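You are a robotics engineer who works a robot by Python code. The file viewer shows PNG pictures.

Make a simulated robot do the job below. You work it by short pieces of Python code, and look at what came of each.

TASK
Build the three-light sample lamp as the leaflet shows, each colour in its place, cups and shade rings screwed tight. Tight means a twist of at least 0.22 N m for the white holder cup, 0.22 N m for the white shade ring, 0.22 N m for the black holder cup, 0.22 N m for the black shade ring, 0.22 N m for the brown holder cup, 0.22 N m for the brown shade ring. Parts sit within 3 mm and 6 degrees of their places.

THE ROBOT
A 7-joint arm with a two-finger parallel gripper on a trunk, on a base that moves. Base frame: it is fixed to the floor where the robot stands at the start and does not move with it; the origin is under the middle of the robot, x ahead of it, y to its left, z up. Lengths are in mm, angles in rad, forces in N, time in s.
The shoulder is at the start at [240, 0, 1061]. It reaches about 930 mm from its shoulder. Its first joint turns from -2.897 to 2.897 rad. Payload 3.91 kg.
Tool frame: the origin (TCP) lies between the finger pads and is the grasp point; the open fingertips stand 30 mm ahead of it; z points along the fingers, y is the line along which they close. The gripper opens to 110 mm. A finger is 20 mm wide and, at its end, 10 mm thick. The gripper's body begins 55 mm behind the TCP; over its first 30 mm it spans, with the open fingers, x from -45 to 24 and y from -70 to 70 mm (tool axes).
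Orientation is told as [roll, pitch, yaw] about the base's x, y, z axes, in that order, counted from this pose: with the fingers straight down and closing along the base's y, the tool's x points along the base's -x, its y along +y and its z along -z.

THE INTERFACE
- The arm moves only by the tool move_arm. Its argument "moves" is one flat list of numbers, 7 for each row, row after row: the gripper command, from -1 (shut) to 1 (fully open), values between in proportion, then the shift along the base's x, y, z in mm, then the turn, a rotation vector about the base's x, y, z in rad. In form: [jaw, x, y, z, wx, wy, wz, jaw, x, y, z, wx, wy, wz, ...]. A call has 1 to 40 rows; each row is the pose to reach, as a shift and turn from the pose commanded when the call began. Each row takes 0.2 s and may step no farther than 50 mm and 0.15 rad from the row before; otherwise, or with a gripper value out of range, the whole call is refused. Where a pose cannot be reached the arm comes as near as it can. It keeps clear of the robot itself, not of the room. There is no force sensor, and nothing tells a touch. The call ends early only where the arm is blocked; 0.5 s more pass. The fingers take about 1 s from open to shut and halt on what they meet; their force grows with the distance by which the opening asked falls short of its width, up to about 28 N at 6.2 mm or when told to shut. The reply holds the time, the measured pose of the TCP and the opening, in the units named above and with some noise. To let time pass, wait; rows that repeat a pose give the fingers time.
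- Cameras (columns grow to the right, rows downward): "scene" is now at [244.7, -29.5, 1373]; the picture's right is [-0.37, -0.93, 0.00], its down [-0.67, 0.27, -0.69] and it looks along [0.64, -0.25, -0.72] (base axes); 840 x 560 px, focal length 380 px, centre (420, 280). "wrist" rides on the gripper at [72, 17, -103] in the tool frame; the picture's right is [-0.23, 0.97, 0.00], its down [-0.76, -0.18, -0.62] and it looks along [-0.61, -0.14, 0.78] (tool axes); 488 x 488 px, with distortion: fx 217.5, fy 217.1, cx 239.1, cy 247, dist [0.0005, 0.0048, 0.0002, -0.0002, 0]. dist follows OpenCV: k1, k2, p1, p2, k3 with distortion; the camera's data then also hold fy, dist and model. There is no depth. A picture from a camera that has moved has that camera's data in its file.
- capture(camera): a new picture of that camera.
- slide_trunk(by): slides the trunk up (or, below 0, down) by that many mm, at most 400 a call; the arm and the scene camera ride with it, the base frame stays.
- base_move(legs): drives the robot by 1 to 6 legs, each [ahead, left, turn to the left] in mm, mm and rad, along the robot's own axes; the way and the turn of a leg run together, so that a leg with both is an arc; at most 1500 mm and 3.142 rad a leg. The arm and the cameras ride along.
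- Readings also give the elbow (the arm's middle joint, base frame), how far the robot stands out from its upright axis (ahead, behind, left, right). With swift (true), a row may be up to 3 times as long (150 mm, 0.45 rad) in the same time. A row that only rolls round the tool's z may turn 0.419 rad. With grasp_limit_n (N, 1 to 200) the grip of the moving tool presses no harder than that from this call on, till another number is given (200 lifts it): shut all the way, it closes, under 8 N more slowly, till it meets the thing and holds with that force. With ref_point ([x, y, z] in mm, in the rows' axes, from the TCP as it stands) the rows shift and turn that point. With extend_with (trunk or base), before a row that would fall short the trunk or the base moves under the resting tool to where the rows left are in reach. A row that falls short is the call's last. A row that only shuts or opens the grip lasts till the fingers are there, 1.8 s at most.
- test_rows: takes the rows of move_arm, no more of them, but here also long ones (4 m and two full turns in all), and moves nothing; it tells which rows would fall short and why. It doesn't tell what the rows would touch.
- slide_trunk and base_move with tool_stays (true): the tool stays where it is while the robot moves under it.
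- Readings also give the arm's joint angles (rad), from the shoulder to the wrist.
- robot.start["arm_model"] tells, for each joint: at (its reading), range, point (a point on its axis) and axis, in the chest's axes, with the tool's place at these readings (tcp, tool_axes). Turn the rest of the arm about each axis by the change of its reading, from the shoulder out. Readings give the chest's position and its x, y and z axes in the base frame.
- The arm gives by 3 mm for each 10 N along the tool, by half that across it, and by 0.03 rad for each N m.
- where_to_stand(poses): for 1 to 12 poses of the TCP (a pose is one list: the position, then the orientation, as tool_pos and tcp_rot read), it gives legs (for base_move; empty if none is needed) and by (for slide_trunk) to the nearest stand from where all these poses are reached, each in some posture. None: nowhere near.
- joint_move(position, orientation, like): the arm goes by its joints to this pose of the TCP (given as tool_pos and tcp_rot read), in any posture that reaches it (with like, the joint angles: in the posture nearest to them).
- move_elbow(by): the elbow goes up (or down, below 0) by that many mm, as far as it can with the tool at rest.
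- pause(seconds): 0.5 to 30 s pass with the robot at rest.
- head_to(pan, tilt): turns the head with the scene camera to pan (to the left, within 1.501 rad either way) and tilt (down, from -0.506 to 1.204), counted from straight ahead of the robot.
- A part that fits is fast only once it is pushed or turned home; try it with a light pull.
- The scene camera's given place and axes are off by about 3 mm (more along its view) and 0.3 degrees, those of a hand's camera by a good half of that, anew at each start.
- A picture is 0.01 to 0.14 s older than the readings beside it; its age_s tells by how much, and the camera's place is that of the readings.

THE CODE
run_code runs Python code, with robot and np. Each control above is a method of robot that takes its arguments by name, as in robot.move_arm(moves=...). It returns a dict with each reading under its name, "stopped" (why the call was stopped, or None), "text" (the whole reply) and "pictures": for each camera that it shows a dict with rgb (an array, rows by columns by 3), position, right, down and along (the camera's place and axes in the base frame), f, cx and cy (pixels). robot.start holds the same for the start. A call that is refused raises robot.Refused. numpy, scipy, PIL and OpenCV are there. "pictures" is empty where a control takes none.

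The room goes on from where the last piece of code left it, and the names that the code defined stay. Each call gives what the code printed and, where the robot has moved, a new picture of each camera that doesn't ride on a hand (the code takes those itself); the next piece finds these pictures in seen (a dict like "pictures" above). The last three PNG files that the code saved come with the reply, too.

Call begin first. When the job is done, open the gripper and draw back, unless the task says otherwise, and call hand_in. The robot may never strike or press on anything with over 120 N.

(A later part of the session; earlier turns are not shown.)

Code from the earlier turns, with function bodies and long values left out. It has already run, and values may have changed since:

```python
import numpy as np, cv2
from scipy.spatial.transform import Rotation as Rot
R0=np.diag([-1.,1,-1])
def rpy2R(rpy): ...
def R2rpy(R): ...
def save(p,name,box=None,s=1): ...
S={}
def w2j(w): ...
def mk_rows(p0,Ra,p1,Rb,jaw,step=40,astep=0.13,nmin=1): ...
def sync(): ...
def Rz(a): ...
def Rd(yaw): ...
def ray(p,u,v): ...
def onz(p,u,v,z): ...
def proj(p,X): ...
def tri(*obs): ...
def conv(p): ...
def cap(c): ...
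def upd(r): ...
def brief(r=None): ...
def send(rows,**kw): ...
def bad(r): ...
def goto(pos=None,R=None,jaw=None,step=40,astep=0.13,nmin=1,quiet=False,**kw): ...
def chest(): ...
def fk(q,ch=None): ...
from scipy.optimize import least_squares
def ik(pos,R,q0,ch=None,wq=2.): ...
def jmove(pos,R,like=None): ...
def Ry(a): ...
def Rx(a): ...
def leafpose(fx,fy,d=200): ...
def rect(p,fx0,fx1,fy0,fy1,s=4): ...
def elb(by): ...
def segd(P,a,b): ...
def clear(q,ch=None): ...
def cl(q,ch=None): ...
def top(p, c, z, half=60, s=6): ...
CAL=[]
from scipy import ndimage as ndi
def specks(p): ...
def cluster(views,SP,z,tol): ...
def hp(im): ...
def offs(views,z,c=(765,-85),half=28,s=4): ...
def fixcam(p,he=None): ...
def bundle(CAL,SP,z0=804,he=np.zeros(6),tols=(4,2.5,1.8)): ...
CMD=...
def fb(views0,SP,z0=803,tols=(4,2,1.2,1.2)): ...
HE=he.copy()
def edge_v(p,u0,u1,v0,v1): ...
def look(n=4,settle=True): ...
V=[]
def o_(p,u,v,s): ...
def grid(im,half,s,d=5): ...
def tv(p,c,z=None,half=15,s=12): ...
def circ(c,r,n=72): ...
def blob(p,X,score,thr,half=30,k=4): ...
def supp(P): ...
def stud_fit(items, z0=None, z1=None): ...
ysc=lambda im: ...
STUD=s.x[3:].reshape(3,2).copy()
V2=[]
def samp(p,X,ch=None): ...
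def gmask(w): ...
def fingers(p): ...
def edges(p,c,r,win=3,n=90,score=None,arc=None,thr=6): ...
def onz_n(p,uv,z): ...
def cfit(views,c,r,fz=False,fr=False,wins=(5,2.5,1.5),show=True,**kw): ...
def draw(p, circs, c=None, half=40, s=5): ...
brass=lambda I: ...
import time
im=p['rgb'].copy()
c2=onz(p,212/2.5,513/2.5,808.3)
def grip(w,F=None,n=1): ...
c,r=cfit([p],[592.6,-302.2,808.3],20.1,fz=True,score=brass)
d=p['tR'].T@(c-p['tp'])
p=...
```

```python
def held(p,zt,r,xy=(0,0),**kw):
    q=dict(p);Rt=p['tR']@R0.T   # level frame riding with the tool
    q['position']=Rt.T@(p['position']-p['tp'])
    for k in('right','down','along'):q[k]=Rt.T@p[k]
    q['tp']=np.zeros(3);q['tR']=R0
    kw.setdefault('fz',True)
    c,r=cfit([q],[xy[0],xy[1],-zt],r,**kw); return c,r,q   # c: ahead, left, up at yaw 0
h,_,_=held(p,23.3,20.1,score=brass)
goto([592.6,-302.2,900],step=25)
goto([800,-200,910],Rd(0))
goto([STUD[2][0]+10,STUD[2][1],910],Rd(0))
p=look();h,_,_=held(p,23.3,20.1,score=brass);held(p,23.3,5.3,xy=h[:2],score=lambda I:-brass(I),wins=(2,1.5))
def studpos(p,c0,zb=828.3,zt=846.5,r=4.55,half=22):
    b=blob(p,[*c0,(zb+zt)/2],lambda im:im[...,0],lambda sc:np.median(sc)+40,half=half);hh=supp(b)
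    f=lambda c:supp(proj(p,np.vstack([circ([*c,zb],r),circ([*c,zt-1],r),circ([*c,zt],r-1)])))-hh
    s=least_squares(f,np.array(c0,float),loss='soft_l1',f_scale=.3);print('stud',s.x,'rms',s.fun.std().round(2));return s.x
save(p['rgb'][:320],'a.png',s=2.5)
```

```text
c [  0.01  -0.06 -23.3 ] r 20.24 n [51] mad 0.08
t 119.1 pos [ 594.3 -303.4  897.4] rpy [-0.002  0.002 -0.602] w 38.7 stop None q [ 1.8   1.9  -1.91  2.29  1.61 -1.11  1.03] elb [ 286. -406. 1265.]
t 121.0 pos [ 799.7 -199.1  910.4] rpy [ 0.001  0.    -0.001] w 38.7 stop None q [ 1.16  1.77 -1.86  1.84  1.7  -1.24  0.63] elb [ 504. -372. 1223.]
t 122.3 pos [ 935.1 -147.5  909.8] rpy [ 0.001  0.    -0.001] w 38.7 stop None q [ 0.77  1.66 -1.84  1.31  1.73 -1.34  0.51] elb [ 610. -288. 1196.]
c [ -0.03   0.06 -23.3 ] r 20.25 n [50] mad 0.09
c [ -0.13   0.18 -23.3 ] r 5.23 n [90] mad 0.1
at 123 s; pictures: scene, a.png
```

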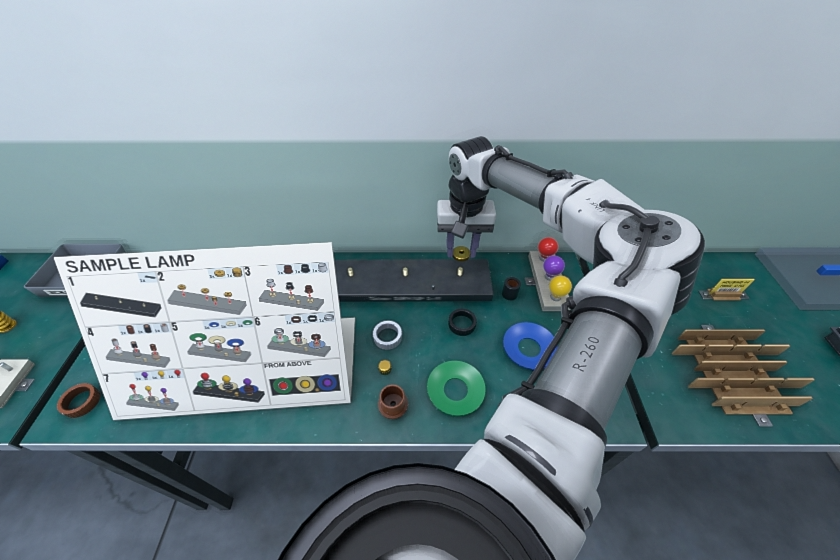

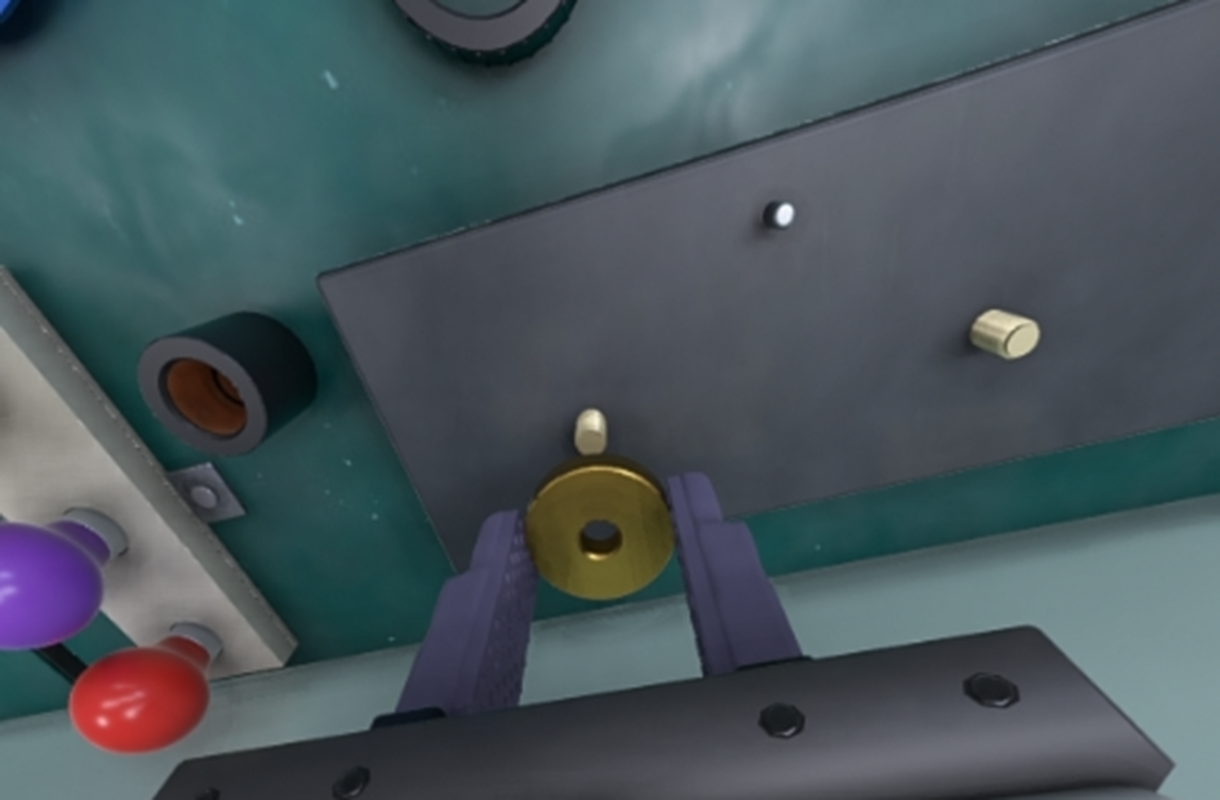

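```python
from scipy.sparse import lil_matrix
from scipy.spatial import cKDTree
def shifted(p,d):
    # d: shift (mm) and turn (mrad) of the tool about its TCP
    q=dict(p);Q=Rot.from_rotvec(np.array(d[3:])*1e-3).as_matrix()
    q['tp']=p['tp']+d[:3];q['tR']=Q@p['tR']
    q['position']=q['tp']+Q@(p['position']-p['tp'])
    for k in('right','down','along'):q[k]=Q@p[k]
    return q
def sp(p):
    if '_sp' not in p: p['_sp']=[s for s in specks(p)]
    return p['_sp']
SIG=np.r_[.6,.6,.5,1.5,1.5,1.5]
def buildmap(views0,z0,tols=(2.5,1.5,1.0),fitHE=True,minv=3):
    N=len(views0);D=np.zeros((N,6));he=HE.copy();SPs=[sp(p) for p in views0];sc=np.r_[1,1,1,.001,.001,.001]
    for tol in tols:
        views=[shifted(fixcam(p,he),d) for p,d in zip(views0,D)]
        tr=cluster(views,SPs,z0,tol,minv)
        X0=np.array([np.mean([onz(views[i],u,v,z0)[:2] for i,u,v in t],0) for t in tr])
        ob=np.array([(k,i,u,v) for k,t in enumerate(tr) for i,u,v in t]);ob=ob[np.argsort(ob[:,1],kind='stable')]
        OB=[ob[ob[:,1]==i] for i in range(N)]
        def f(x):
            D=x[7:7+6*N].reshape(N,6);X=np.c_[x[7+6*N:].reshape(-1,2),np.full(len(tr),x[6])]
            res=[(proj(shifted(fixcam(p,x[:6]*sc),d),X[o[:,0].astype(int)])-o[:,2:]).ravel() for p,d,o in zip(views0,D,OB) if len(o)]
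            return np.r_[np.concatenate(res),x[:3]/1.5*0.2,x[3:6]/3*0.2,(D/SIG*.2).ravel()]
        x0=np.r_[he/sc,z0,D.ravel(),X0.ravel()]
        J=lil_matrix((2*len(ob)+6+6*N,len(x0)),dtype=int)
        for j,(k,i,_,_) in enumerate(ob):
            k=int(k);i=int(i);J[2*j:2*j+2,:7]=1;J[2*j:2*j+2,7+6*i:13+6*i]=1;J[2*j:2*j+2,7+6*N+2*k:9+6*N+2*k]=1
        for j in range(6):J[2*len(ob)+j,j]=1
        for j in range(6*N):J[2*len(ob)+6+j,7+j]=1
        s=least_squares(f,x0,jac_sparsity=J,loss='soft_l1',f_scale=0.3,x_scale='jac',max_nfev=60,tr_options=dict(atol=1e-10,btol=1e-10,maxiter=2000))
        he=s.x[:6]*sc;z0=s.x[6];D=s.x[7:7+6*N].reshape(N,6);X=s.x[7+6*N:].reshape(-1,2)
        print(len(tr),len(ob),s.x[:7],np.median(np.abs(s.fun[:2*len(ob)])).round(3))
    print([len(o) for o in OB])
    return he,z0,D,X
def cluster(views,SP,z,tol,minv=4):
    pts=[(i,u,v,s,onz(views[i],u,v,z)[:2]) for i in range(len(views)) for u,v,s in SP[i]]
    pts.sort(key=lambda x:-x[3]);used=set();tr=[]
    XY=np.array([x[4] for x in pts])
    for k,a in enumerate(pts):
        if k in used: continue
        dd=np.linalg.norm(XY-a[4],axis=1);m={}
        for j in np.argsort(dd):
            if dd[j]>tol:break
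            if j not in used and pts[j][0] not in m: m[pts[j][0]]=j
        if len(m)>=minv: used|=set(m.values()); tr.append([(pts[j][0],pts[j][1],pts[j][2]) for j in m.values()])
    return tr
for q_,c_ in zip(CAL,CMD):
    if 'tp_read' not in q_: q_['tp_read']=q_['tp'].copy();q_['tp'][:2]+=0.45*(c_-q_['tp'])[:2]
MV=CAL+V+V2+[p]
t0=time.time();he,z0,D,MAP=buildmap(MV,799.);print(time.time()-t0);print(D.round(1))
import matplotlib;matplotlib.use('Agg')
```

```text
129 603 [ -0.254   0.98    0.714  -0.486   0.766  -1.733 799.81 ] 0.12
111 536 [ -0.196   1.19    0.848   0.705   0.502  -1.7   799.743] 0.099
91 470 [ -0.099   1.164   0.826   0.717   0.188  -1.84  799.724] 0.085
[30, 40, 30, 39, 33, 28, 28, 34, 33, 42, 17, 18, 12, 4, 30, 18, 15, 19]
6.15504002571106
[[-0.4  0.2 -0.2 -0.6  1.7  1.1]
 [ 0.4 -0.1 -0.7  0.1 -0.5 -1.1]
 [-0.1  0.2 -0.5  0.3  0.1  1.5]
 [-0.5 -0.3 -0.1  1.  -0.9  0.1]
 [ 0.1  0.4  0.3  0.9 -0.4 -0.1]
 [ 0.5  0.4 -0.   1.7  1.  -1.2]
 [-0.2  0.4 -0.4  1.4  1.7  1.3]
 [ 0.7 -0.4  0.4 -0.4  0.1  1.4]
 [ 0.  -0.3 -0.   0.3 -0.2 -0.5]
 [ 0.7  0.5 -0.1  0.8 -0.4 -0.6]
 [-0.1 -0.5  0.3 -0.5 -1.1  0.9]
 [-0.1 -0.2  0.7 -0.5 -0.4 -0.7]
 [-0.3 -0.3  0.5 -0.5  1.1 -1.7]
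 [-0.3  0.8  0.7 -0.9  0.1  1.2]
 [-0.  -0.6  0.1  0.1  0.2 -0.6]
 [-0.4  0.4  0.5  1.  -0.1 -0.6]
 [ 0.1  0.1 -2.2 -0.1  1.2  0.2]
 [ 0.1 -0.5 -0.4  0.3 -1.3 -0.1]]
Traceback (most recent call last):
  File "code42", line 54, in <module>
    import matplotlib;matplotlib.use('Agg')
    ^^^^^^^^^^^^^^^^^
ModuleNotFoundError: No module named 'matplotlib'
at 123 s; pictures: none, as the robot has not moved
```

```python
HE=he.copy();ZT=z0
def loc(p,show=True):
    p=fixcam(p);s_=np.array(sp(p))
    if len(s_)<3: print('loc: none');return p
    tree=cKDTree(MAP);d=np.zeros(6)
    for tol in(2.5,1.3,0.9):
        q=shifted(p,d);dist,idx=tree.query(onz_n(q,s_[:,:2],ZT)[:,:2]);m=dist<tol
        if m.sum()<4: print('loc: too few',m.sum());return p
        X=np.c_[MAP[idx[m]],np.full(m.sum(),ZT)]
        s=least_squares(lambda d:np.r_[(proj(shifted(p,d),X)-s_[m,:2]).ravel(),d/SIG*.2],d,loss='soft_l1',f_scale=.25);d=s.x
    if show: print('loc n',m.sum(),'d',d.round(2),'mad',np.median(np.abs(s.fun)).round(2))
    return shifted(p,d)
VL=[loc(v) for v in V];pl=loc(p)
it=[]
for v,si in[(VL[0],2),(VL[1],2),(VL[2],2),(VL[0],1),(VL[2],1),(VL[3],1),(VL[2],0),(VL[3],0),(pl,1)]:
    it.append((v,si,blob(v,[*STUD[si],836],lambda im:im[...,0],lambda sc:np.median(sc)+40)))
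s=stud_fit(it);print(s.x,s.fun.reshape(-1,72).std(1))
save(np.vstack([np.hstack([draw(v,[([*s.x[3+2*i:5+2*i],s.x[0]],s.x[2]),([*s.x[3+2*i:5+2*i],s.x[1]],s.x[2]-1)],c=[*STUD[i],836],half=20,s=10) for v,i,b in it[k:k+3]]) for k in(0,3,6)]),'a.png')
```

```text
loc n 17 d [-0.08 -0.54  0.36 -0.53 -1.11  0.89] mad 0.08
loc n 18 d [-0.09 -0.23  0.75 -0.5  -0.41 -0.67] mad 0.08
loc n 12 d [-0.34 -0.27  0.47 -0.52  1.08 -1.73] mad 0.11
loc: too few 3
loc n 19 d [ 0.1  -0.49 -0.43  0.29 -1.32 -0.06] mad 0.06
[ 828.369  846.55     4.484  922.091  102.17   923.006  -22.509  923.967 -147.437] [0.194 0.177 0.318 0.895 0.202 0.289 0.763 0.19  0.815]
at 123 s; pictures: a.png
```

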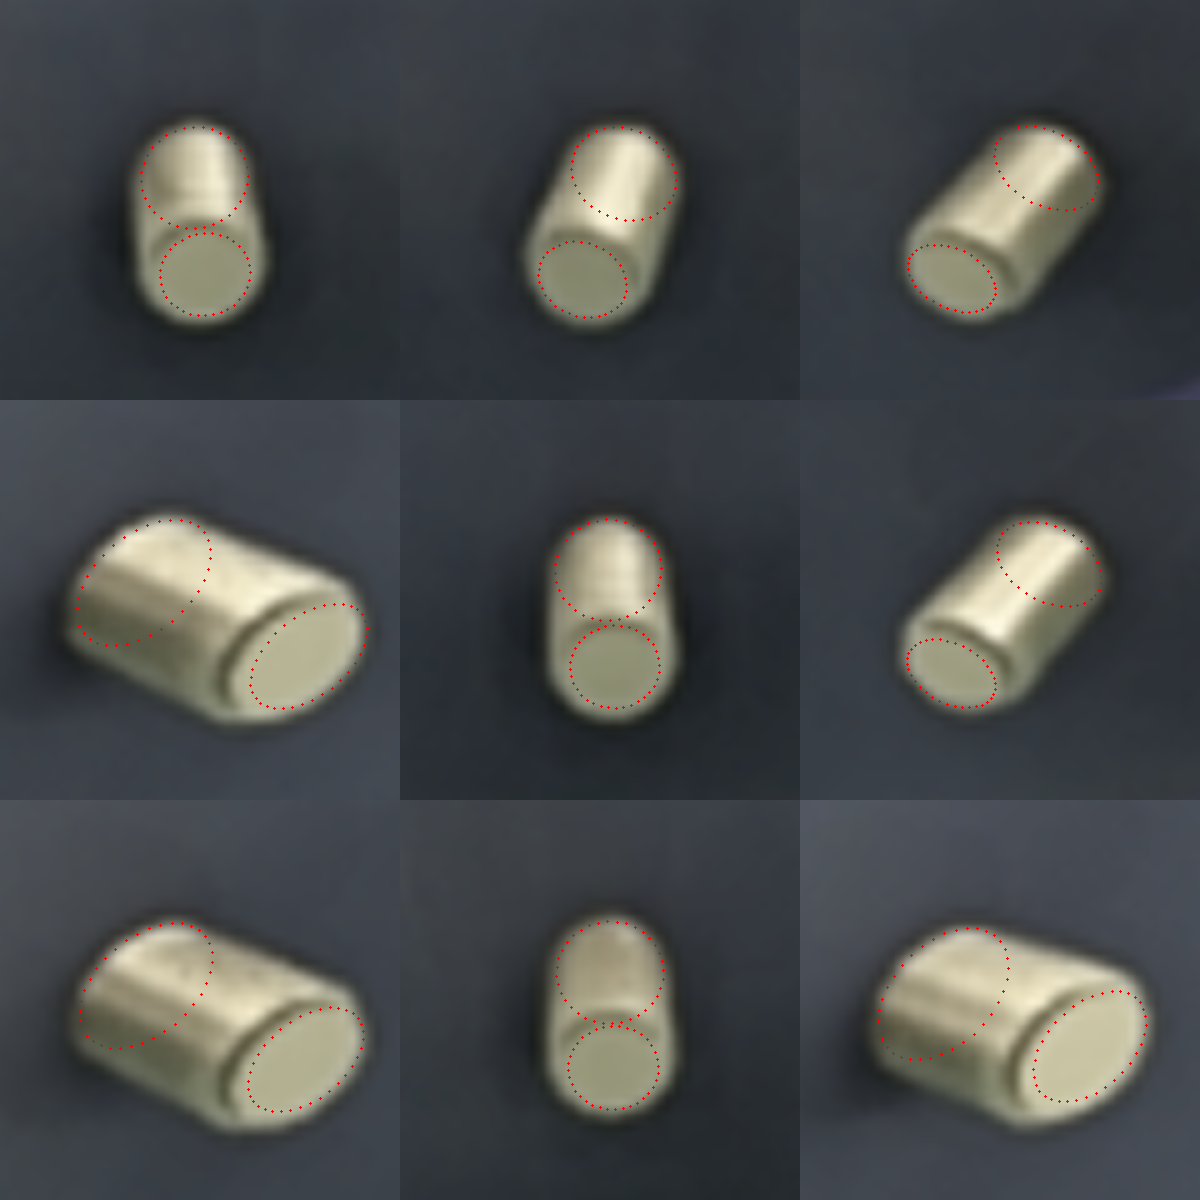

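```python
it2=[(v,i,blob(v,[*STUD[i],836],lambda im:im[...,0],lambda sc:np.median(sc)+25)) for v,i,b in [it[k] for k in(0,1,2,4,5,7)]]
s=stud_fit(it2);print(s.x,s.fun.reshape(-1,72).std(1))
STUD=s.x[3:].reshape(3,2).copy();ZB=828.0
def align(xy,z,off,tol=0.35,n=4,R=None):
    # off: the part's leading point in the level tool frame (ahead,left,up at yaw 0)
    R=S['cR'] if R is None else R
    o=R@R0.T@np.array(off,float)
    goto([xy[0]-o[0],xy[1]-o[1],z],R,step=20,quiet=True)
    for i in range(n):
        p=loc(look(3),show=False);X=p['tp']+p['tR']@R0.T@np.array(off,float);e=np.array(xy)-X[:2]
        print('err',e.round(2),'tip z',X[2].round(1),'tilt',R2rpy(p['tR'])[:2])
        if np.linalg.norm(e)<tol or i==n-1: break
        goto(S['cp']+[*(e*.9),0],quiet=True)
    return p
def down(z,step=2,every=3):
    while S['cp'][2]>z+1e-6:
        zz=max(z,S['cp'][2]-step*every)
        r=goto([*S['cp'][:2],zz],step=step,quiet=True);lag=S['pos']-S['cp']
        print('z',round(zz,1),'lag',lag.round(1),'rpy',R2rpy(S['R']),'w',S['w'])
        if bad(r) or lag[2]>2.0: return False
    return True
p=align(STUD[2],881.5,[0,0,-31.9])
ok=down(872,step=2,every=2)
p=look();held(p,23.3,20.1,score=brass);save(p['rgb'][100:320,100:380],'a.png',s=3)
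```

```text
[ 828.099  846.268    4.839  922.04   102.062  923.129  -22.65   924.1   -147.541] [0.173 0.171 0.308 0.155 0.27  0.108]
err [0.25 0.18] tip z 849.7 tilt [ 0.001 -0.001]
z 877.5 lag [-0.8  1.1  0.6] rpy [ 0.001  0.001 -0.001] w 38.7
z 873.5 lag [-1.1 -0.5  1.8] rpy [ 0.001  0.    -0.001] w 38.7
z 872 lag [-0.6  0.3  1.1] rpy [ 0.001  0.    -0.001] w 38.7
c [  0.22  -0.12 -23.3 ] r 20.26 n [51] mad 0.09
at 127 s; pictures: scene, a.png
```

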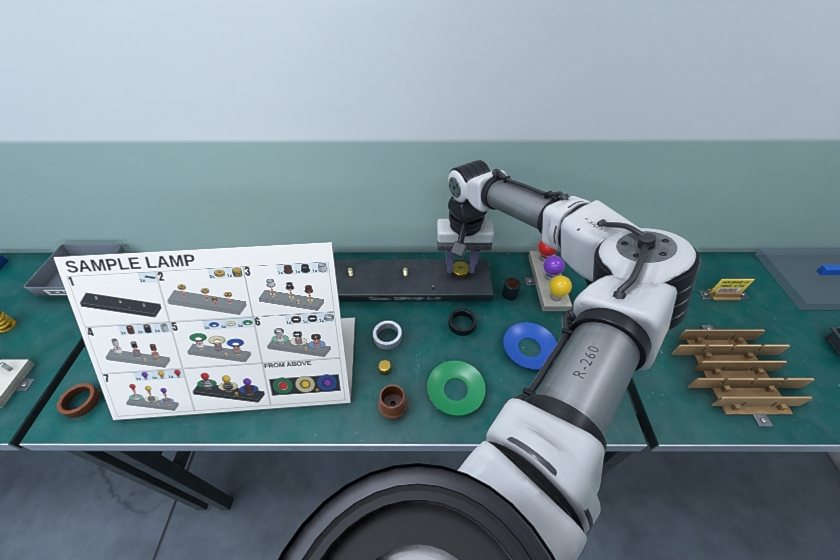

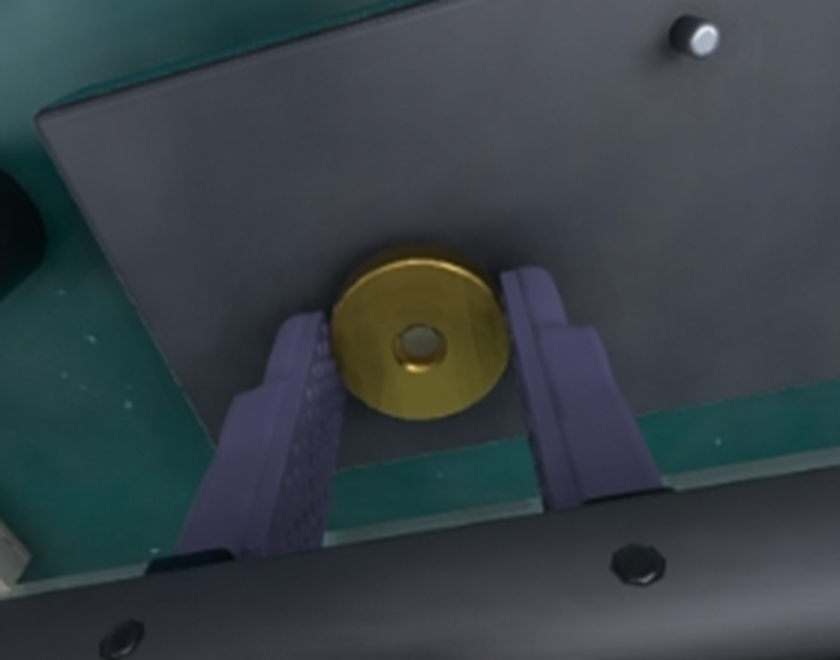

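```python
ok=down(860,step=2,every=2)
p=look();held(p,23.3,20.1,score=brass);save(p['rgb'][100:320,100:380],'a.png',s=3)
if ok:
    grip(52,n=2);goto([*S['cp'][:2],895],step=15)
    p=loc(look());cfit([p],[*STUD[2],836.3],20.15,fz=True,score=brass);save(p['rgb'][100:320,100:380],'b.png',s=3)
```

```text
z 868.0 lag [0.3 0.  0.5] rpy [ 0.001  0.    -0.001] w 38.7
z 864.0 lag [-0.2  0.6 -1.3] rpy [ 0.001  0.    -0.001] w 38.7
z 860 lag [ 0.8 -0.8  0.7] rpy [ 0.001  0.    -0.001] w 38.7
c [  0.24  -0.07 -23.3 ] r 20.22 n [51] mad 0.02
t 131.0 pos [ 923.7 -147.5  859.6] rpy [ 0.001  0.    -0.001] w 52.4 stop None q [ 0.78  1.63 -1.9   1.34  1.71 -1.26  0.53] elb [ 609. -291. 1167.]
t 132.1 pos [ 924.3 -146.5  894.3] rpy [-0.001  0.    -0.001] w 52.4 stop None q [ 0.8   1.67 -1.85  1.37  1.73 -1.32  0.53] elb [ 604. -296. 1186.]
loc n 15 d [-0.38 -0.77  0.41 -0.44 -0.61  0.11] mad 0.07
c [ 924.2  -147.91  836.3 ] r 20.2 n [90] mad 0.1
at 133 s; pictures: scene, a.png, b.png
```

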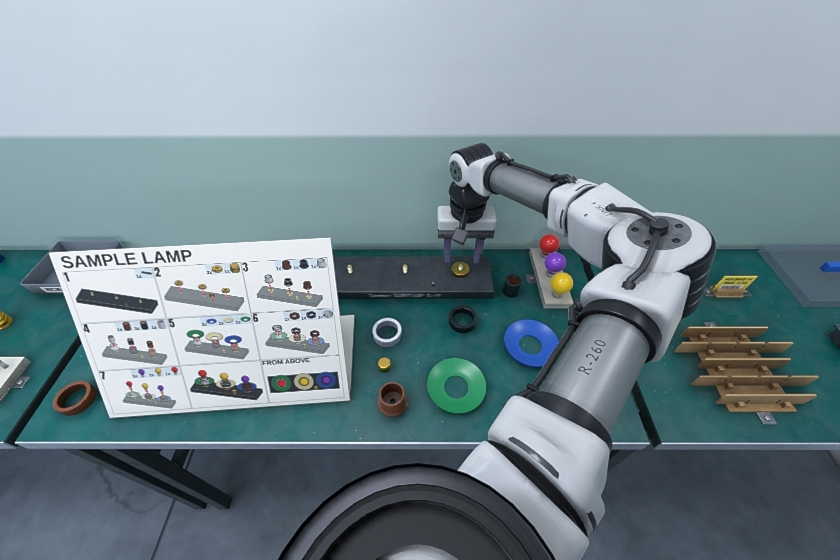

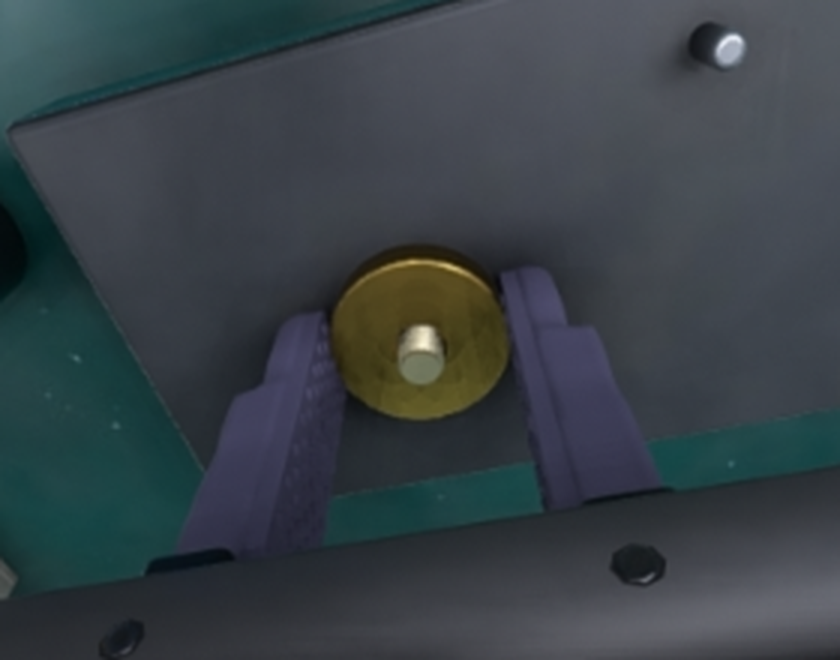

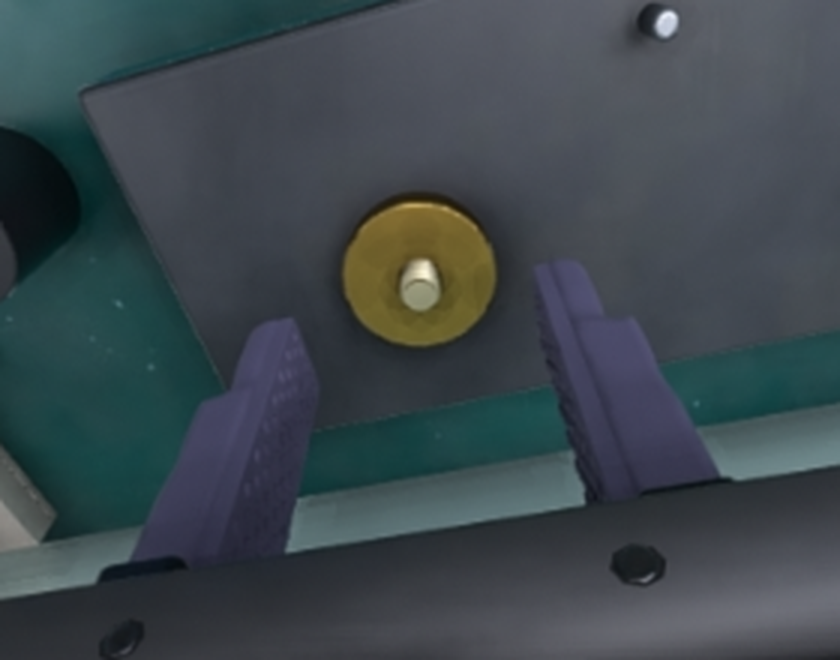

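```python
def pick_washer(xy,yaw,zh=880):
    goto([*xy,zh],Rd(yaw),jaw=w2j(58))
    p=look();c,r=cfit([p],[*xy,808.2],20.1,fz=True,score=brass)
    assert abs(r-20.15)<.6 and len(edges(p,c,r,1.5,score=brass))>40
    goto([*c[:2],843],step=15)
    p=look();c,r=cfit([p],c,20.1,fz=True,score=brass);save(p['rgb'][100:320,100:380],'a.png',s=2)
    d=p['tR'].T@(c-p['tp']);assert abs(r-20.15)<.6 and len(edges(p,c,r,1.5,score=brass))>40 and np.abs(d[:2]).max()<3
    goto([c[0],c[1],831.7],step=6);grip(None,15,2);assert 37<S['w']<41
    goto([*S['cp'][:2],zh+20],step=25)
def put_washer(xy):
    p=look();h,_,_=held(p,23.3,20.1,score=brass)
    p=align(xy,881.5,[h[0],h[1],-31.9])
    ok=down(872,step=2,every=2)
    p=look();h2,_,_=held(p,23.3,20.1,score=brass);save(p['rgb'][100:320,100:380],'b.png',s=2)
    assert ok and np.linalg.norm(h2-h)<0.8
    ok=down(860,step=2,every=3);assert ok
    grip(52,n=2);goto([*S['cp'][:2],895],step=15)
    p=loc(look());cfit([p],[*xy,836.3],20.15,fz=True,score=brass);save(p['rgb'][100:320,100:380],'c.png',s=2);return p
goto([800,-200,910])
pick_washer([621.7,-353.5],0)
goto([800,-150,915],Rd(0));goto([*STUD[1],900],Rd(0))
pM=put_washer(STUD[1])
```

```text
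t 134.0 pos [ 799.5 -200.   910.2] rpy [ 0.001 -0.002 -0.001] w 52.4 stop None q [ 1.16  1.78 -1.86  1.84  1.7  -1.24  0.63] elb [ 501. -374. 1227.]
t 135.6 pos [ 622.8 -352.8  880.8] rpy [ 0.001 -0.002 -0.001] w 58.4 stop None q [ 1.75  1.82 -1.94  2.1   1.61 -1.13  0.29] elb [ 298. -409. 1239.]
c [ 622.92 -353.88  808.2 ] r 20.33 n [90] mad 0.1
t 137.1 pos [ 623.8 -353.6  843.4] rpy [ 0.001  0.    -0.001] w 58.4 stop None q [ 1.72  1.76 -2.02  2.06  1.53 -1.09  0.31] elb [ 308. -417. 1213.]
c [ 621.78 -353.06  808.2 ] r 20.16 n [90] mad 0.1
t 138.4 pos [ 621.8 -352.   832.3] rpy [ 0.001  0.    -0.001] w 58.4 stop None q [ 1.71  1.74 -2.04  2.06  1.5  -1.08  0.32] elb [ 310. -415. 1207.]
t 140.0 pos [ 621.7 -351.9  832.4] rpy [ 0.001  0.    -0.001] w 38.9 stop None q [ 1.71  1.74 -2.04  2.06  1.5  -1.08  0.32] elb [ 313. -420. 1209.]
t 141.1 pos [ 622.2 -352.   900.3] rpy [ 0.001  0.    -0.001] w 38.9 stop None q [ 1.77  1.84 -1.9   2.11  1.65 -1.15  0.28] elb [ 295. -410. 1249.]
t 143.0 pos [ 800.5 -150.4  914.5] rpy [ 0.    -0.002 -0.001] w 38.9 stop None q [ 1.09  1.78 -1.85  1.88  1.69 -1.25  0.75] elb [ 525. -361. 1231.]
t 144.6 pos [923.5 -22.4 899.1] rpy [-0.    -0.003  0.001] w 38.9 stop None q [ 0.6   1.7  -1.86  1.4   1.75 -1.31  0.76] elb [ 646. -238. 1191.]
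c [  0.66  -0.2  -23.3 ] r 20.31 n [50] mad 0.01
err [ 0.06 -0.07] tip z 849.0 tilt [-0.001 -0.001]
z 877.5 lag [-0.9  0.9 -0. ] rpy [-0.    -0.002  0.001] w 38.9
z 873.5 lag [ 0.1  0.2 -0.5] rpy [-0.    -0.002  0.001] w 38.9
z 872 lag [ 0.3  0.8 -0.5] rpy [-0.    -0.002  0.001] w 38.9
c [  0.62  -0.21 -23.3 ] r 20.28 n [50] mad 0.01
z 866.0 lag [0.9 0.2 0.8] rpy [-0.    -0.002  0.001] w 38.9
z 860 lag [ 1.2  0.3 -0.2] rpy [-0.    -0.002  0.001] w 38.9
t 151.5 pos [923.5 -22.4 859.8] rpy [-0.    -0.002  0.001] w 51.6 stop None q [ 0.59  1.63 -1.89  1.38  1.69 -1.27  0.76] elb [ 648. -235. 1167.]
t 152.6 pos [922.1 -21.5 894.2] rpy [-0.    -0.002  0.001] w 51.6 stop None q [ 0.6   1.67 -1.86  1.4   1.72 -1.31  0.76] elb [ 642. -237. 1186.]
loc n 9 d [ 0.16  0.46 -0.35  0.66 -0.82 -0.82] mad 0.13
c [923.32 -22.72 836.3 ] r 20.23 n [90] mad 0.1
at 153 s; pictures: scene, a.png, b.png, c.png
```

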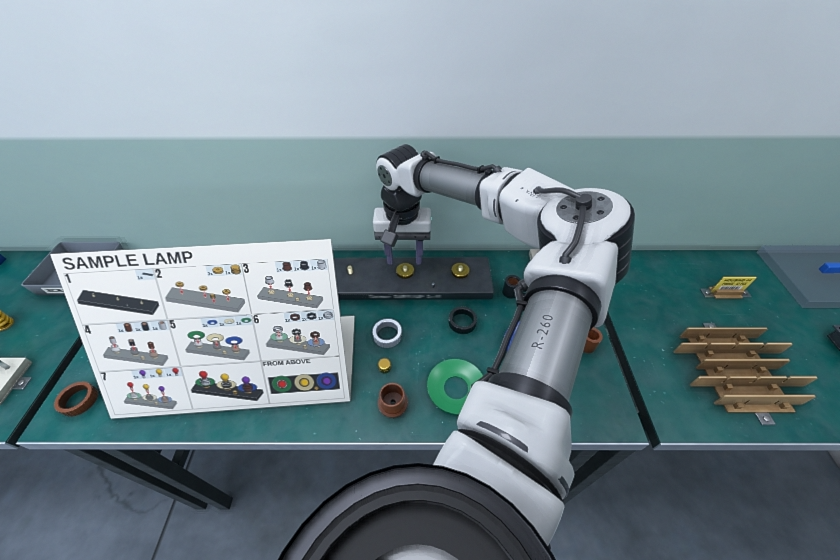

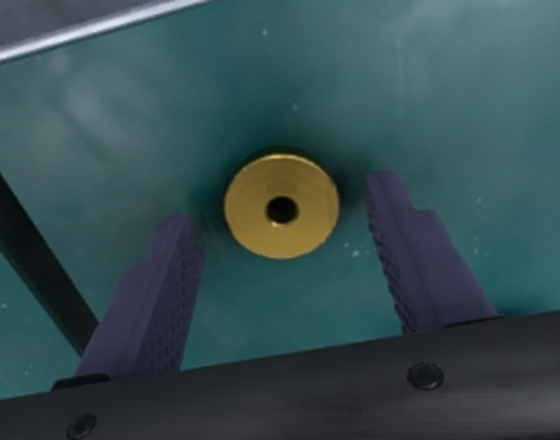

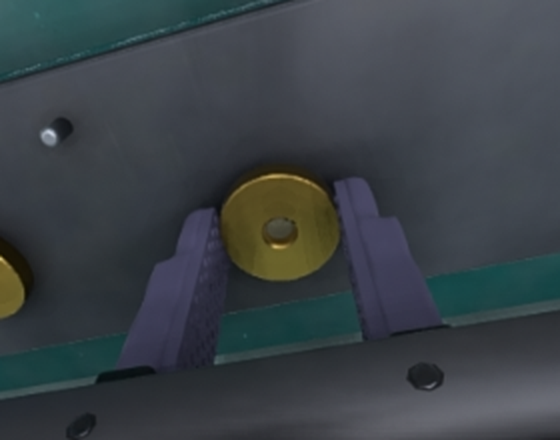

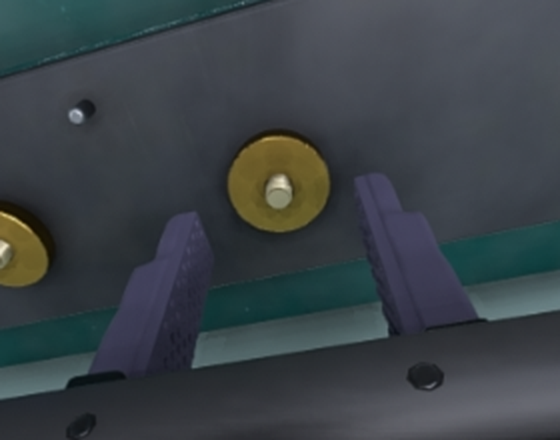

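```python
goto([850,-60,920],Rd(0.5))
K=[]
for P,yaw in [((760,-40,900),1.57),((690,-20,900),1.57),((625,-35,900),1.57)]:
    r=goto(P,Rd(yaw)); K.append(loc(look()));print(cl(S['q']))
save(np.vstack([np.hstack([K[0]['rgb'][:300],K[1]['rgb'][:300]]),np.hstack([K[2]['rgb'][:300],K[2]['rgb'][:300]*0])]),'a.png',s=1.8)
```

```text
t 154.4 pos [850.9 -60.  920.5] rpy [0.    0.004 0.501] w 51.6 stop None q [ 0.83  1.73 -1.8   1.73  1.7  -1.32  0.36] elb [ 595. -301. 1210.]
t 156.6 pos [759.3 -40.6 899.9] rpy [-0.004  0.001  1.574] w 51.6 stop None q [ 0.94  1.73 -1.82  2.05  1.6  -1.27 -0.49] elb [ 569. -329. 1208.]
loc n 23 d [ 0.74  0.06 -0.15  0.26 -0.11 -0.63] mad 0.08
{'upper': 373, 'fore': 79, 'wrist': 56, 'cam': 160, 'body': 63}
t 158.0 pos [689.1 -19.8 899.4] rpy [-0.003  0.001  1.571] w 51.6 stop None q [ 0.98  1.74 -1.83  2.28  1.53 -1.26 -0.29] elb [ 554. -336. 1215.]
loc n 21 d [-0.32  0.3   0.42  0.14 -0.32 -0.5 ] mad 0.1
{'upper': 380, 'fore': 91, 'wrist': 41, 'cam': 149, 'body': 41}
t 159.4 pos [624.3 -35.1 901.4] rpy [-0.003  0.001  1.573] w 51.6 stop None q [ 1.1   1.77 -1.84  2.48  1.47 -1.24 -0.2 ] elb [ 521. -361. 1223.]
loc n 20 d [ 0.73  0.28 -1.87  0.93  1.28 -0.66] mad 0.09
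{'upper': 389, 'fore': 142, 'wrist': 83, 'cam': 187, 'body': 64}
at 160 s; pictures: scene, a.png
```

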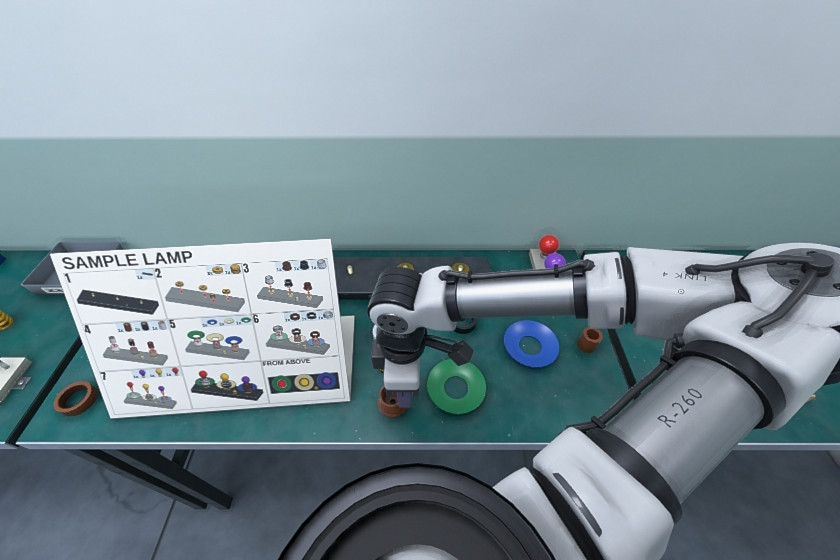

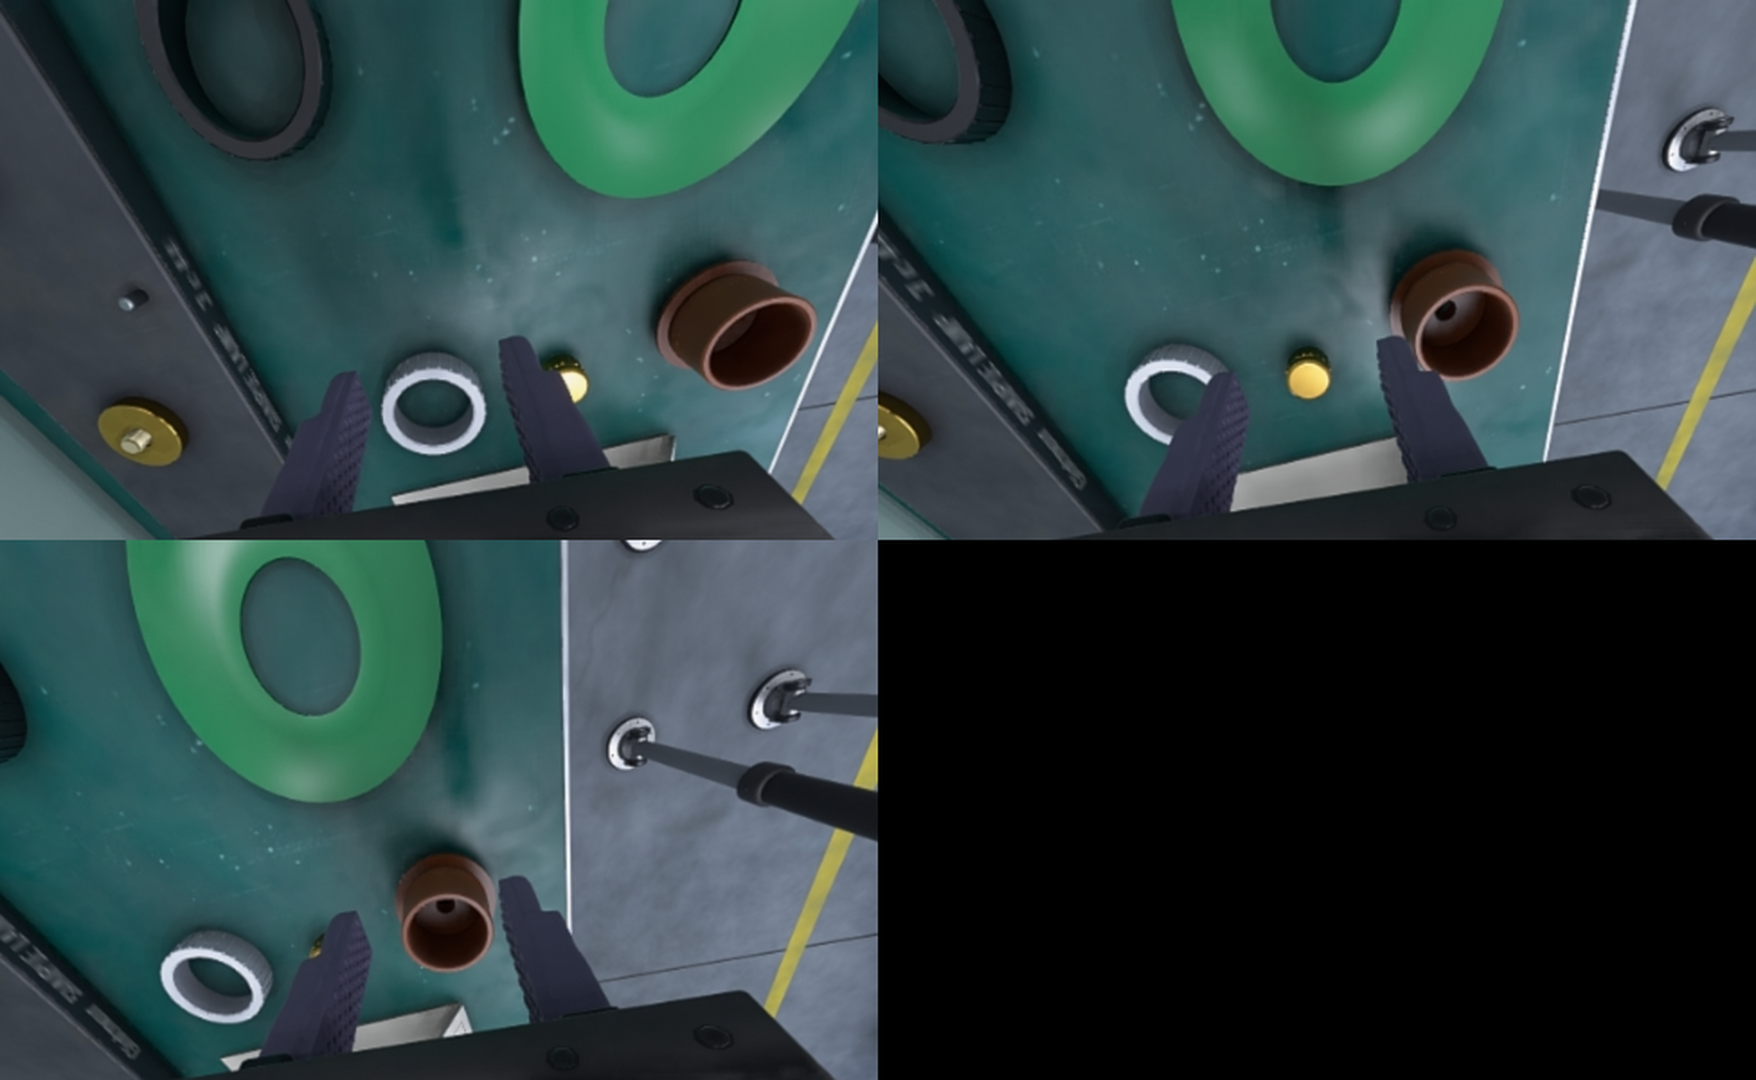

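```python
CL=[loc(v,False) for v in CAL]
lum=lambda I:I.mean(-1)
redg=lambda I:I[...,0]-I[...,1]
print('knob');c0=tri(o_(K[1],430,379,1.8),o_(K[0],570,384,1.8))[0];print(c0)
kv=[K[0],K[1],CL[2],CL[3],CL[4]]
kn,kr=cfit(kv,c0,10.5,score=lambda I:I[...,0],wins=(3,2,1.5))
print('cup top');c0=tri(o_(K[0],760,341,1.8),o_(K[1],589,333,1.8),o_(K[2],449,392,1.8))[0];print(c0)
bc,br=cfit(K,c0,21,score=redg,arc=(1.8,3.2),wins=(3,2,1.5))
bc2,br2=cfit(K,bc,18.5,score=lambda I:-I[...,0],wins=(1.5,1.2))
fc,fr=cfit(K,[*bc[:2],805],26,score=redg,arc=(0,1.3),wins=(3,2,1.5))
print('white ring');c0=tri(o_(K[0],434,410,1.8),o_(K[2],212,444,1.8))[0];print(c0)
wr,wrr=cfit([K[0],K[2],CL[2],CL[3]],c0,28,score=lum,wins=(3,2,1.5));wr2,wrr2=cfit([K[0],K[2],CL[2],CL[3]],wr,22,score=lambda I:-lum(I),wins=(3,2,1.5))
print('green');grn=lambda I:I[...,1]-I[...,2]
gv=[K[1],K[2],loc(V2[0],False)]
g1,gr1=cfit(gv,[655,-127,815],56,score=grn,wins=(6,3,1.5));g2,gr2=cfit(gv,[*g1[:2],802],23,score=lambda I:-grn(I),wins=(5,3,1.5))
print('stand',onz(K[0],392/1.8,497/1.8,802),onz(K[0],673/1.8,436/1.8,802),onz(K[2],222/1.8,519/1.8,802),onz(K[2],463/1.8,465/1.8,802))
save(np.vstack([np.hstack([draw(v,[(kn,kr),([*kn[:2],ZT],kr)],half=25,s=8) for v in (K[1],CL[2],CL[3])]),np.hstack([draw(v,[(bc,br),(bc2,br2),(fc,fr)],half=50,s=4) for v in K])]),'a.png')
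```

```text
knob
[695.958   6.62  820.912]
c [696.6   10.8  816.76] r 10.72 n [0, 90, 52, 41, 0] mad 0.19
cup top
[622.131 -11.004 842.712]
c [623.28  -9.62 843.45] r 21.75 n [39, 22, 38] mad 0.09
c [623.19  -9.69 843.85] r 19.06 n [90, 61, 90] mad 0.08
c [623.35  -9.98 810.09] r 26.89 n [37, 35, 33] mad 0.1
white ring
[769.677   7.091 819.031]
c [770.61   9.73 819.4 ] r 29.08 n [87, 68, 66, 77] mad 0.21
c [770.57   9.63 819.02] r 22.51 n [90, 77, 75, 90] mad 0.2
green
c [ 655.96 -125.52  813.18] r 54.14 n [42, 58, 59] mad 0.09
c [ 655.92 -125.31  801.62] r 22.59 n [42, 90, 90] mad 0.09
stand [818.545  85.996 802.   ] [626.507  71.918 802.   ] [818.671  86.334 802.   ] [627.154  72.867 802.   ]
at 160 s; pictures: a.png
```

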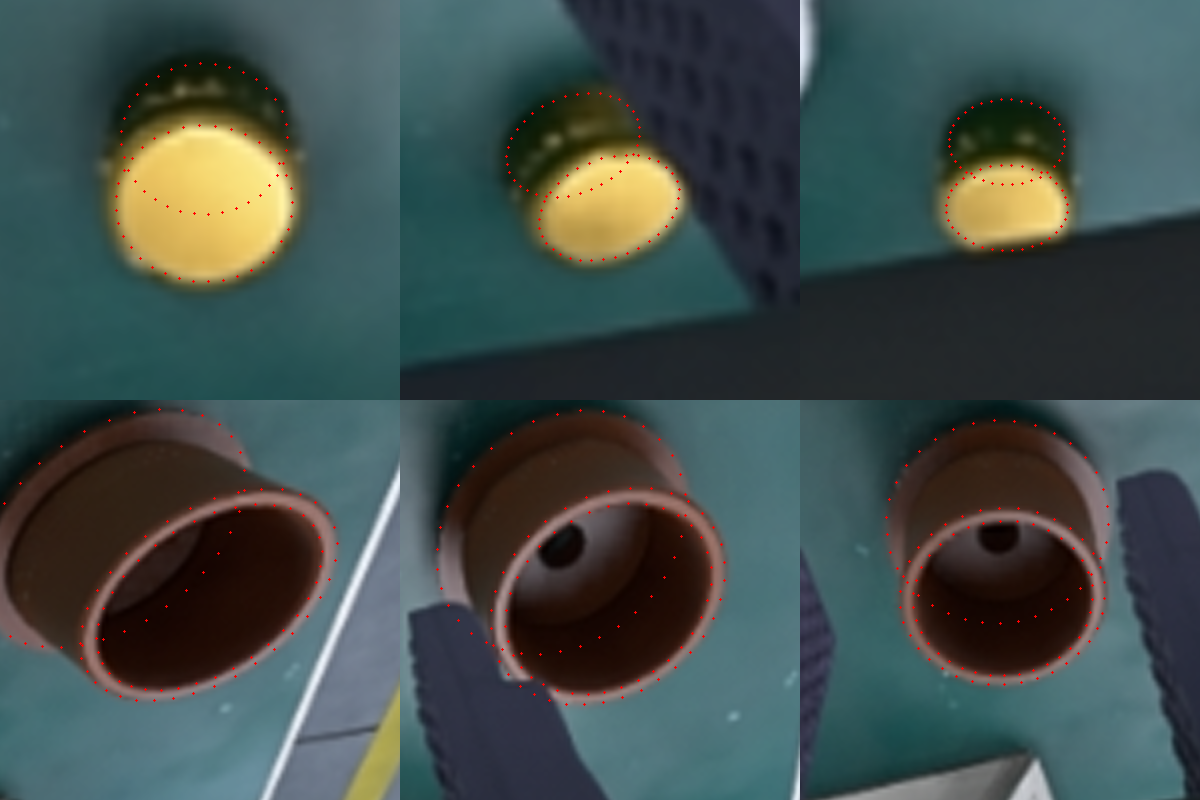

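```python
pv=[VL[0],VL[1],VL[2],pl,pM,CL[6],CL[5],CL[4],CL[8],K[0]]
obs=[]
for v in pv:
    b=blob(v,[879.8,-85,839],lambda im:im[...,2],lambda sc:(np.median(sc)+sc.max())/2*0.9,half=9);u=(b.max(0)+b.min(0))/2;obs.append((v,*u))
PIN,e=tri(*obs);print(PIN,e)
save(np.vstack([np.hstack([draw(v,[(PIN,2.2),([*PIN[:2],ZB],2.5)],half=14,s=10) for v in pv[k:k+5]]) for k in(0,5)]),'b.png')
goto([*kn[:2],880],Rd(1.57),jaw=w2j(36))
goto([*kn[:2],852],step=15)
p=loc(look());c,r=cfit([p],kn,10.7,fz=True,score=lambda I:I[...,0],wins=(3,2,1.5));print(p['tR'].T@(c-p['tp']),cl(S['q']))
save(p['rgb'][100:320,100:380],'a.png',s=3)
```

```text
[879.621 -85.366 838.937] [0.1, 0.2, 0.3, 0.2, 0.4, 0.4, 0.2, 0.2, 0.3, 0.5]
t 161.0 pos [696.5  10.3 881.1] rpy [0.005 0.001 1.574] w 35.8 stop None q [ 0.87  1.69 -1.87  2.22  1.49 -1.27 -0.23] elb [ 586. -315. 1200.]
t 161.8 pos [698.1  10.2 852.4] rpy [0.003 0.001 1.571] w 35.8 stop None q [ 0.86  1.67 -1.92  2.2   1.44 -1.23 -0.22] elb [ 589. -309. 1185.]
loc n 17 d [-0.41 -0.14 -0.04  0.36  1.31 -0.55] mad 0.1
c [696.7   11.17 816.76] r 10.59 n [90] mad 0.08
[-0.795  0.039 35.597] {'upper': 357, 'fore': 47, 'wrist': 3, 'cam': 111, 'body': 11}
at 162 s; pictures: scene, b.png, a.png
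```

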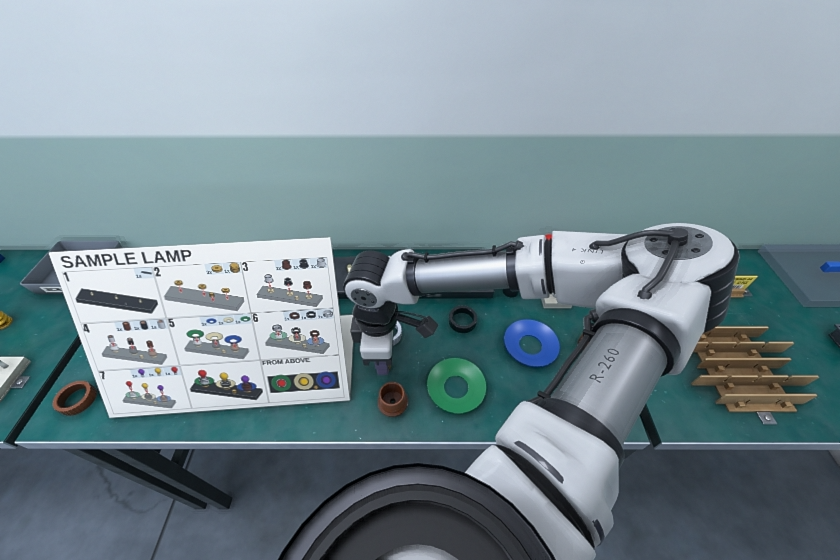

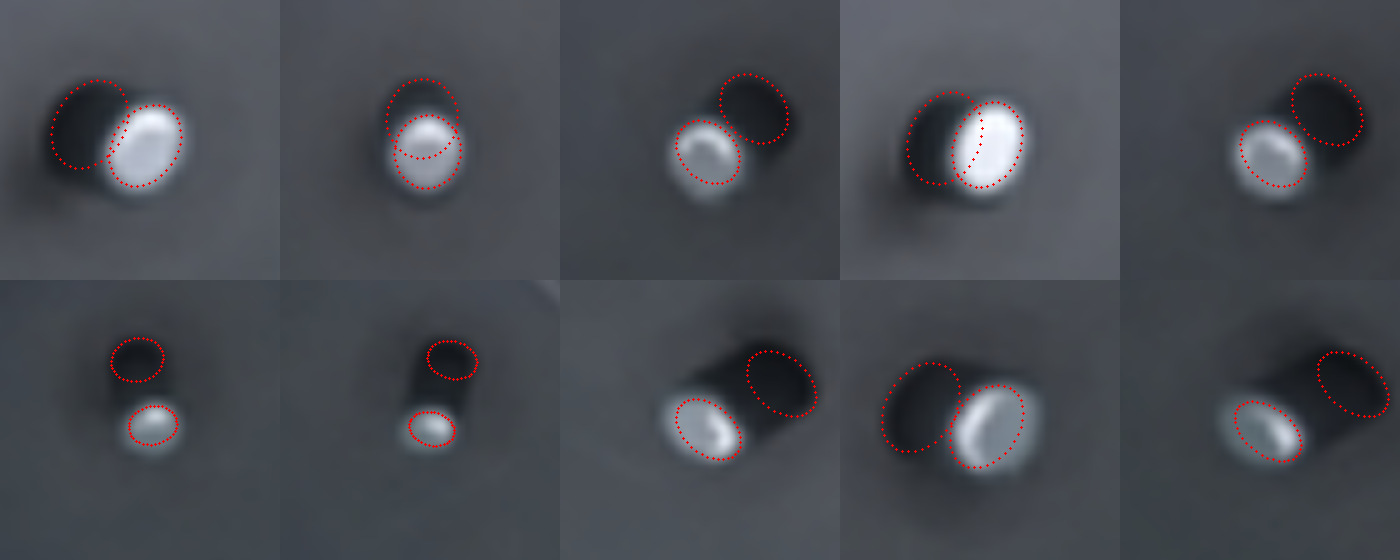

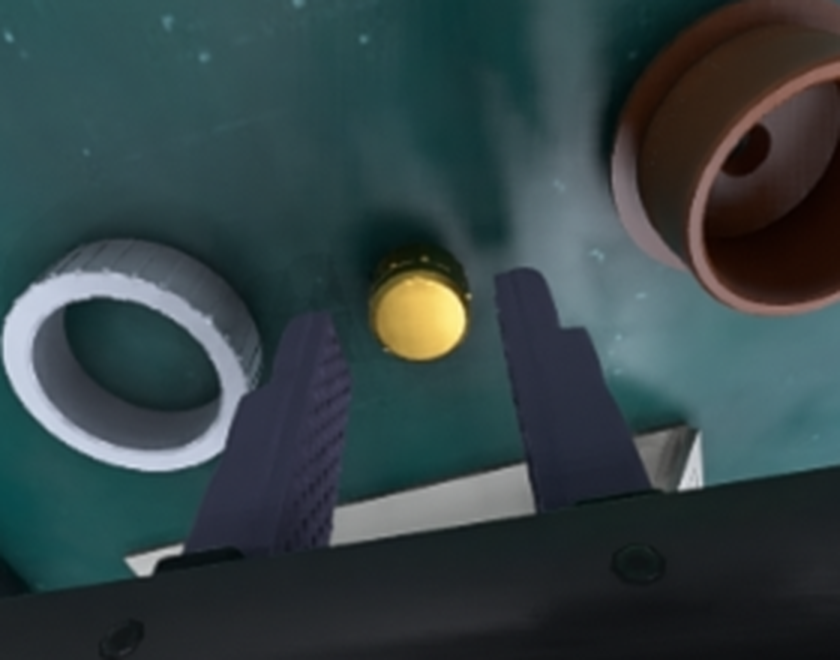

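```python
K.append(p)
goto([*kn[:2],885],step=20)
goto([712,-75,895],Rd(1.57))
goto([712,-75,895],Rd(-1.45))
p=loc(look());K.append(p);print(cl(S['q']))
kn,kr=cfit([K[1],K[3],K[4],CL[2]],kn,10.6,score=lambda I:I[...,0],wins=(3,2,1.5))
for v in (K[1],K[3],K[4]): cfit([v],kn,kr,fz=True,score=lambda I:I[...,0],wins=(1.5,))
save(np.hstack([draw(v,[(kn,kr),([*kn[:2],ZT],12)],half=30,s=8) for v in (K[3],K[4])]),'a.png')
```

```text
t 163.1 pos [696.4  10.9 885.9] rpy [0.003 0.001 1.571] w 35.8 stop None q [ 0.88  1.71 -1.84  2.23  1.52 -1.27 -0.23] elb [ 584. -315. 1198.]
t 164.2 pos [712.6 -74.8 895.5] rpy [ 0.003 -0.001  1.571] w 35.8 stop None q [ 1.09  1.75 -1.84  2.2   1.56 -1.25 -0.48] elb [ 524. -362. 1215.]
t 169.4 pos [712.4 -74.4 895.4] rpy [ 0.     0.003 -1.453] w 35.8 stop None q [ 1.1   1.72 -1.83  2.21  1.54 -1.27  2.54] elb [ 525. -365. 1208.]
loc n 21 d [ 0.04 -0.21  0.36  0.4   0.17  1.02] mad 0.07
{'upper': 388, 'fore': 123, 'wrist': 90, 'cam': 35, 'body': 116}
c [696.58  10.67 817.31] r 10.56 n [90, 90, 90, 52] mad 0.11
c [696.55  10.55 817.31] r 10.64 n [90] mad 0.1
c [696.65  10.88 817.31] r 10.56 n [90] mad 0.07
c [696.5   10.62 817.31] r 10.46 n [90] mad 0.04
at 170 s; pictures: scene, a.png
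```

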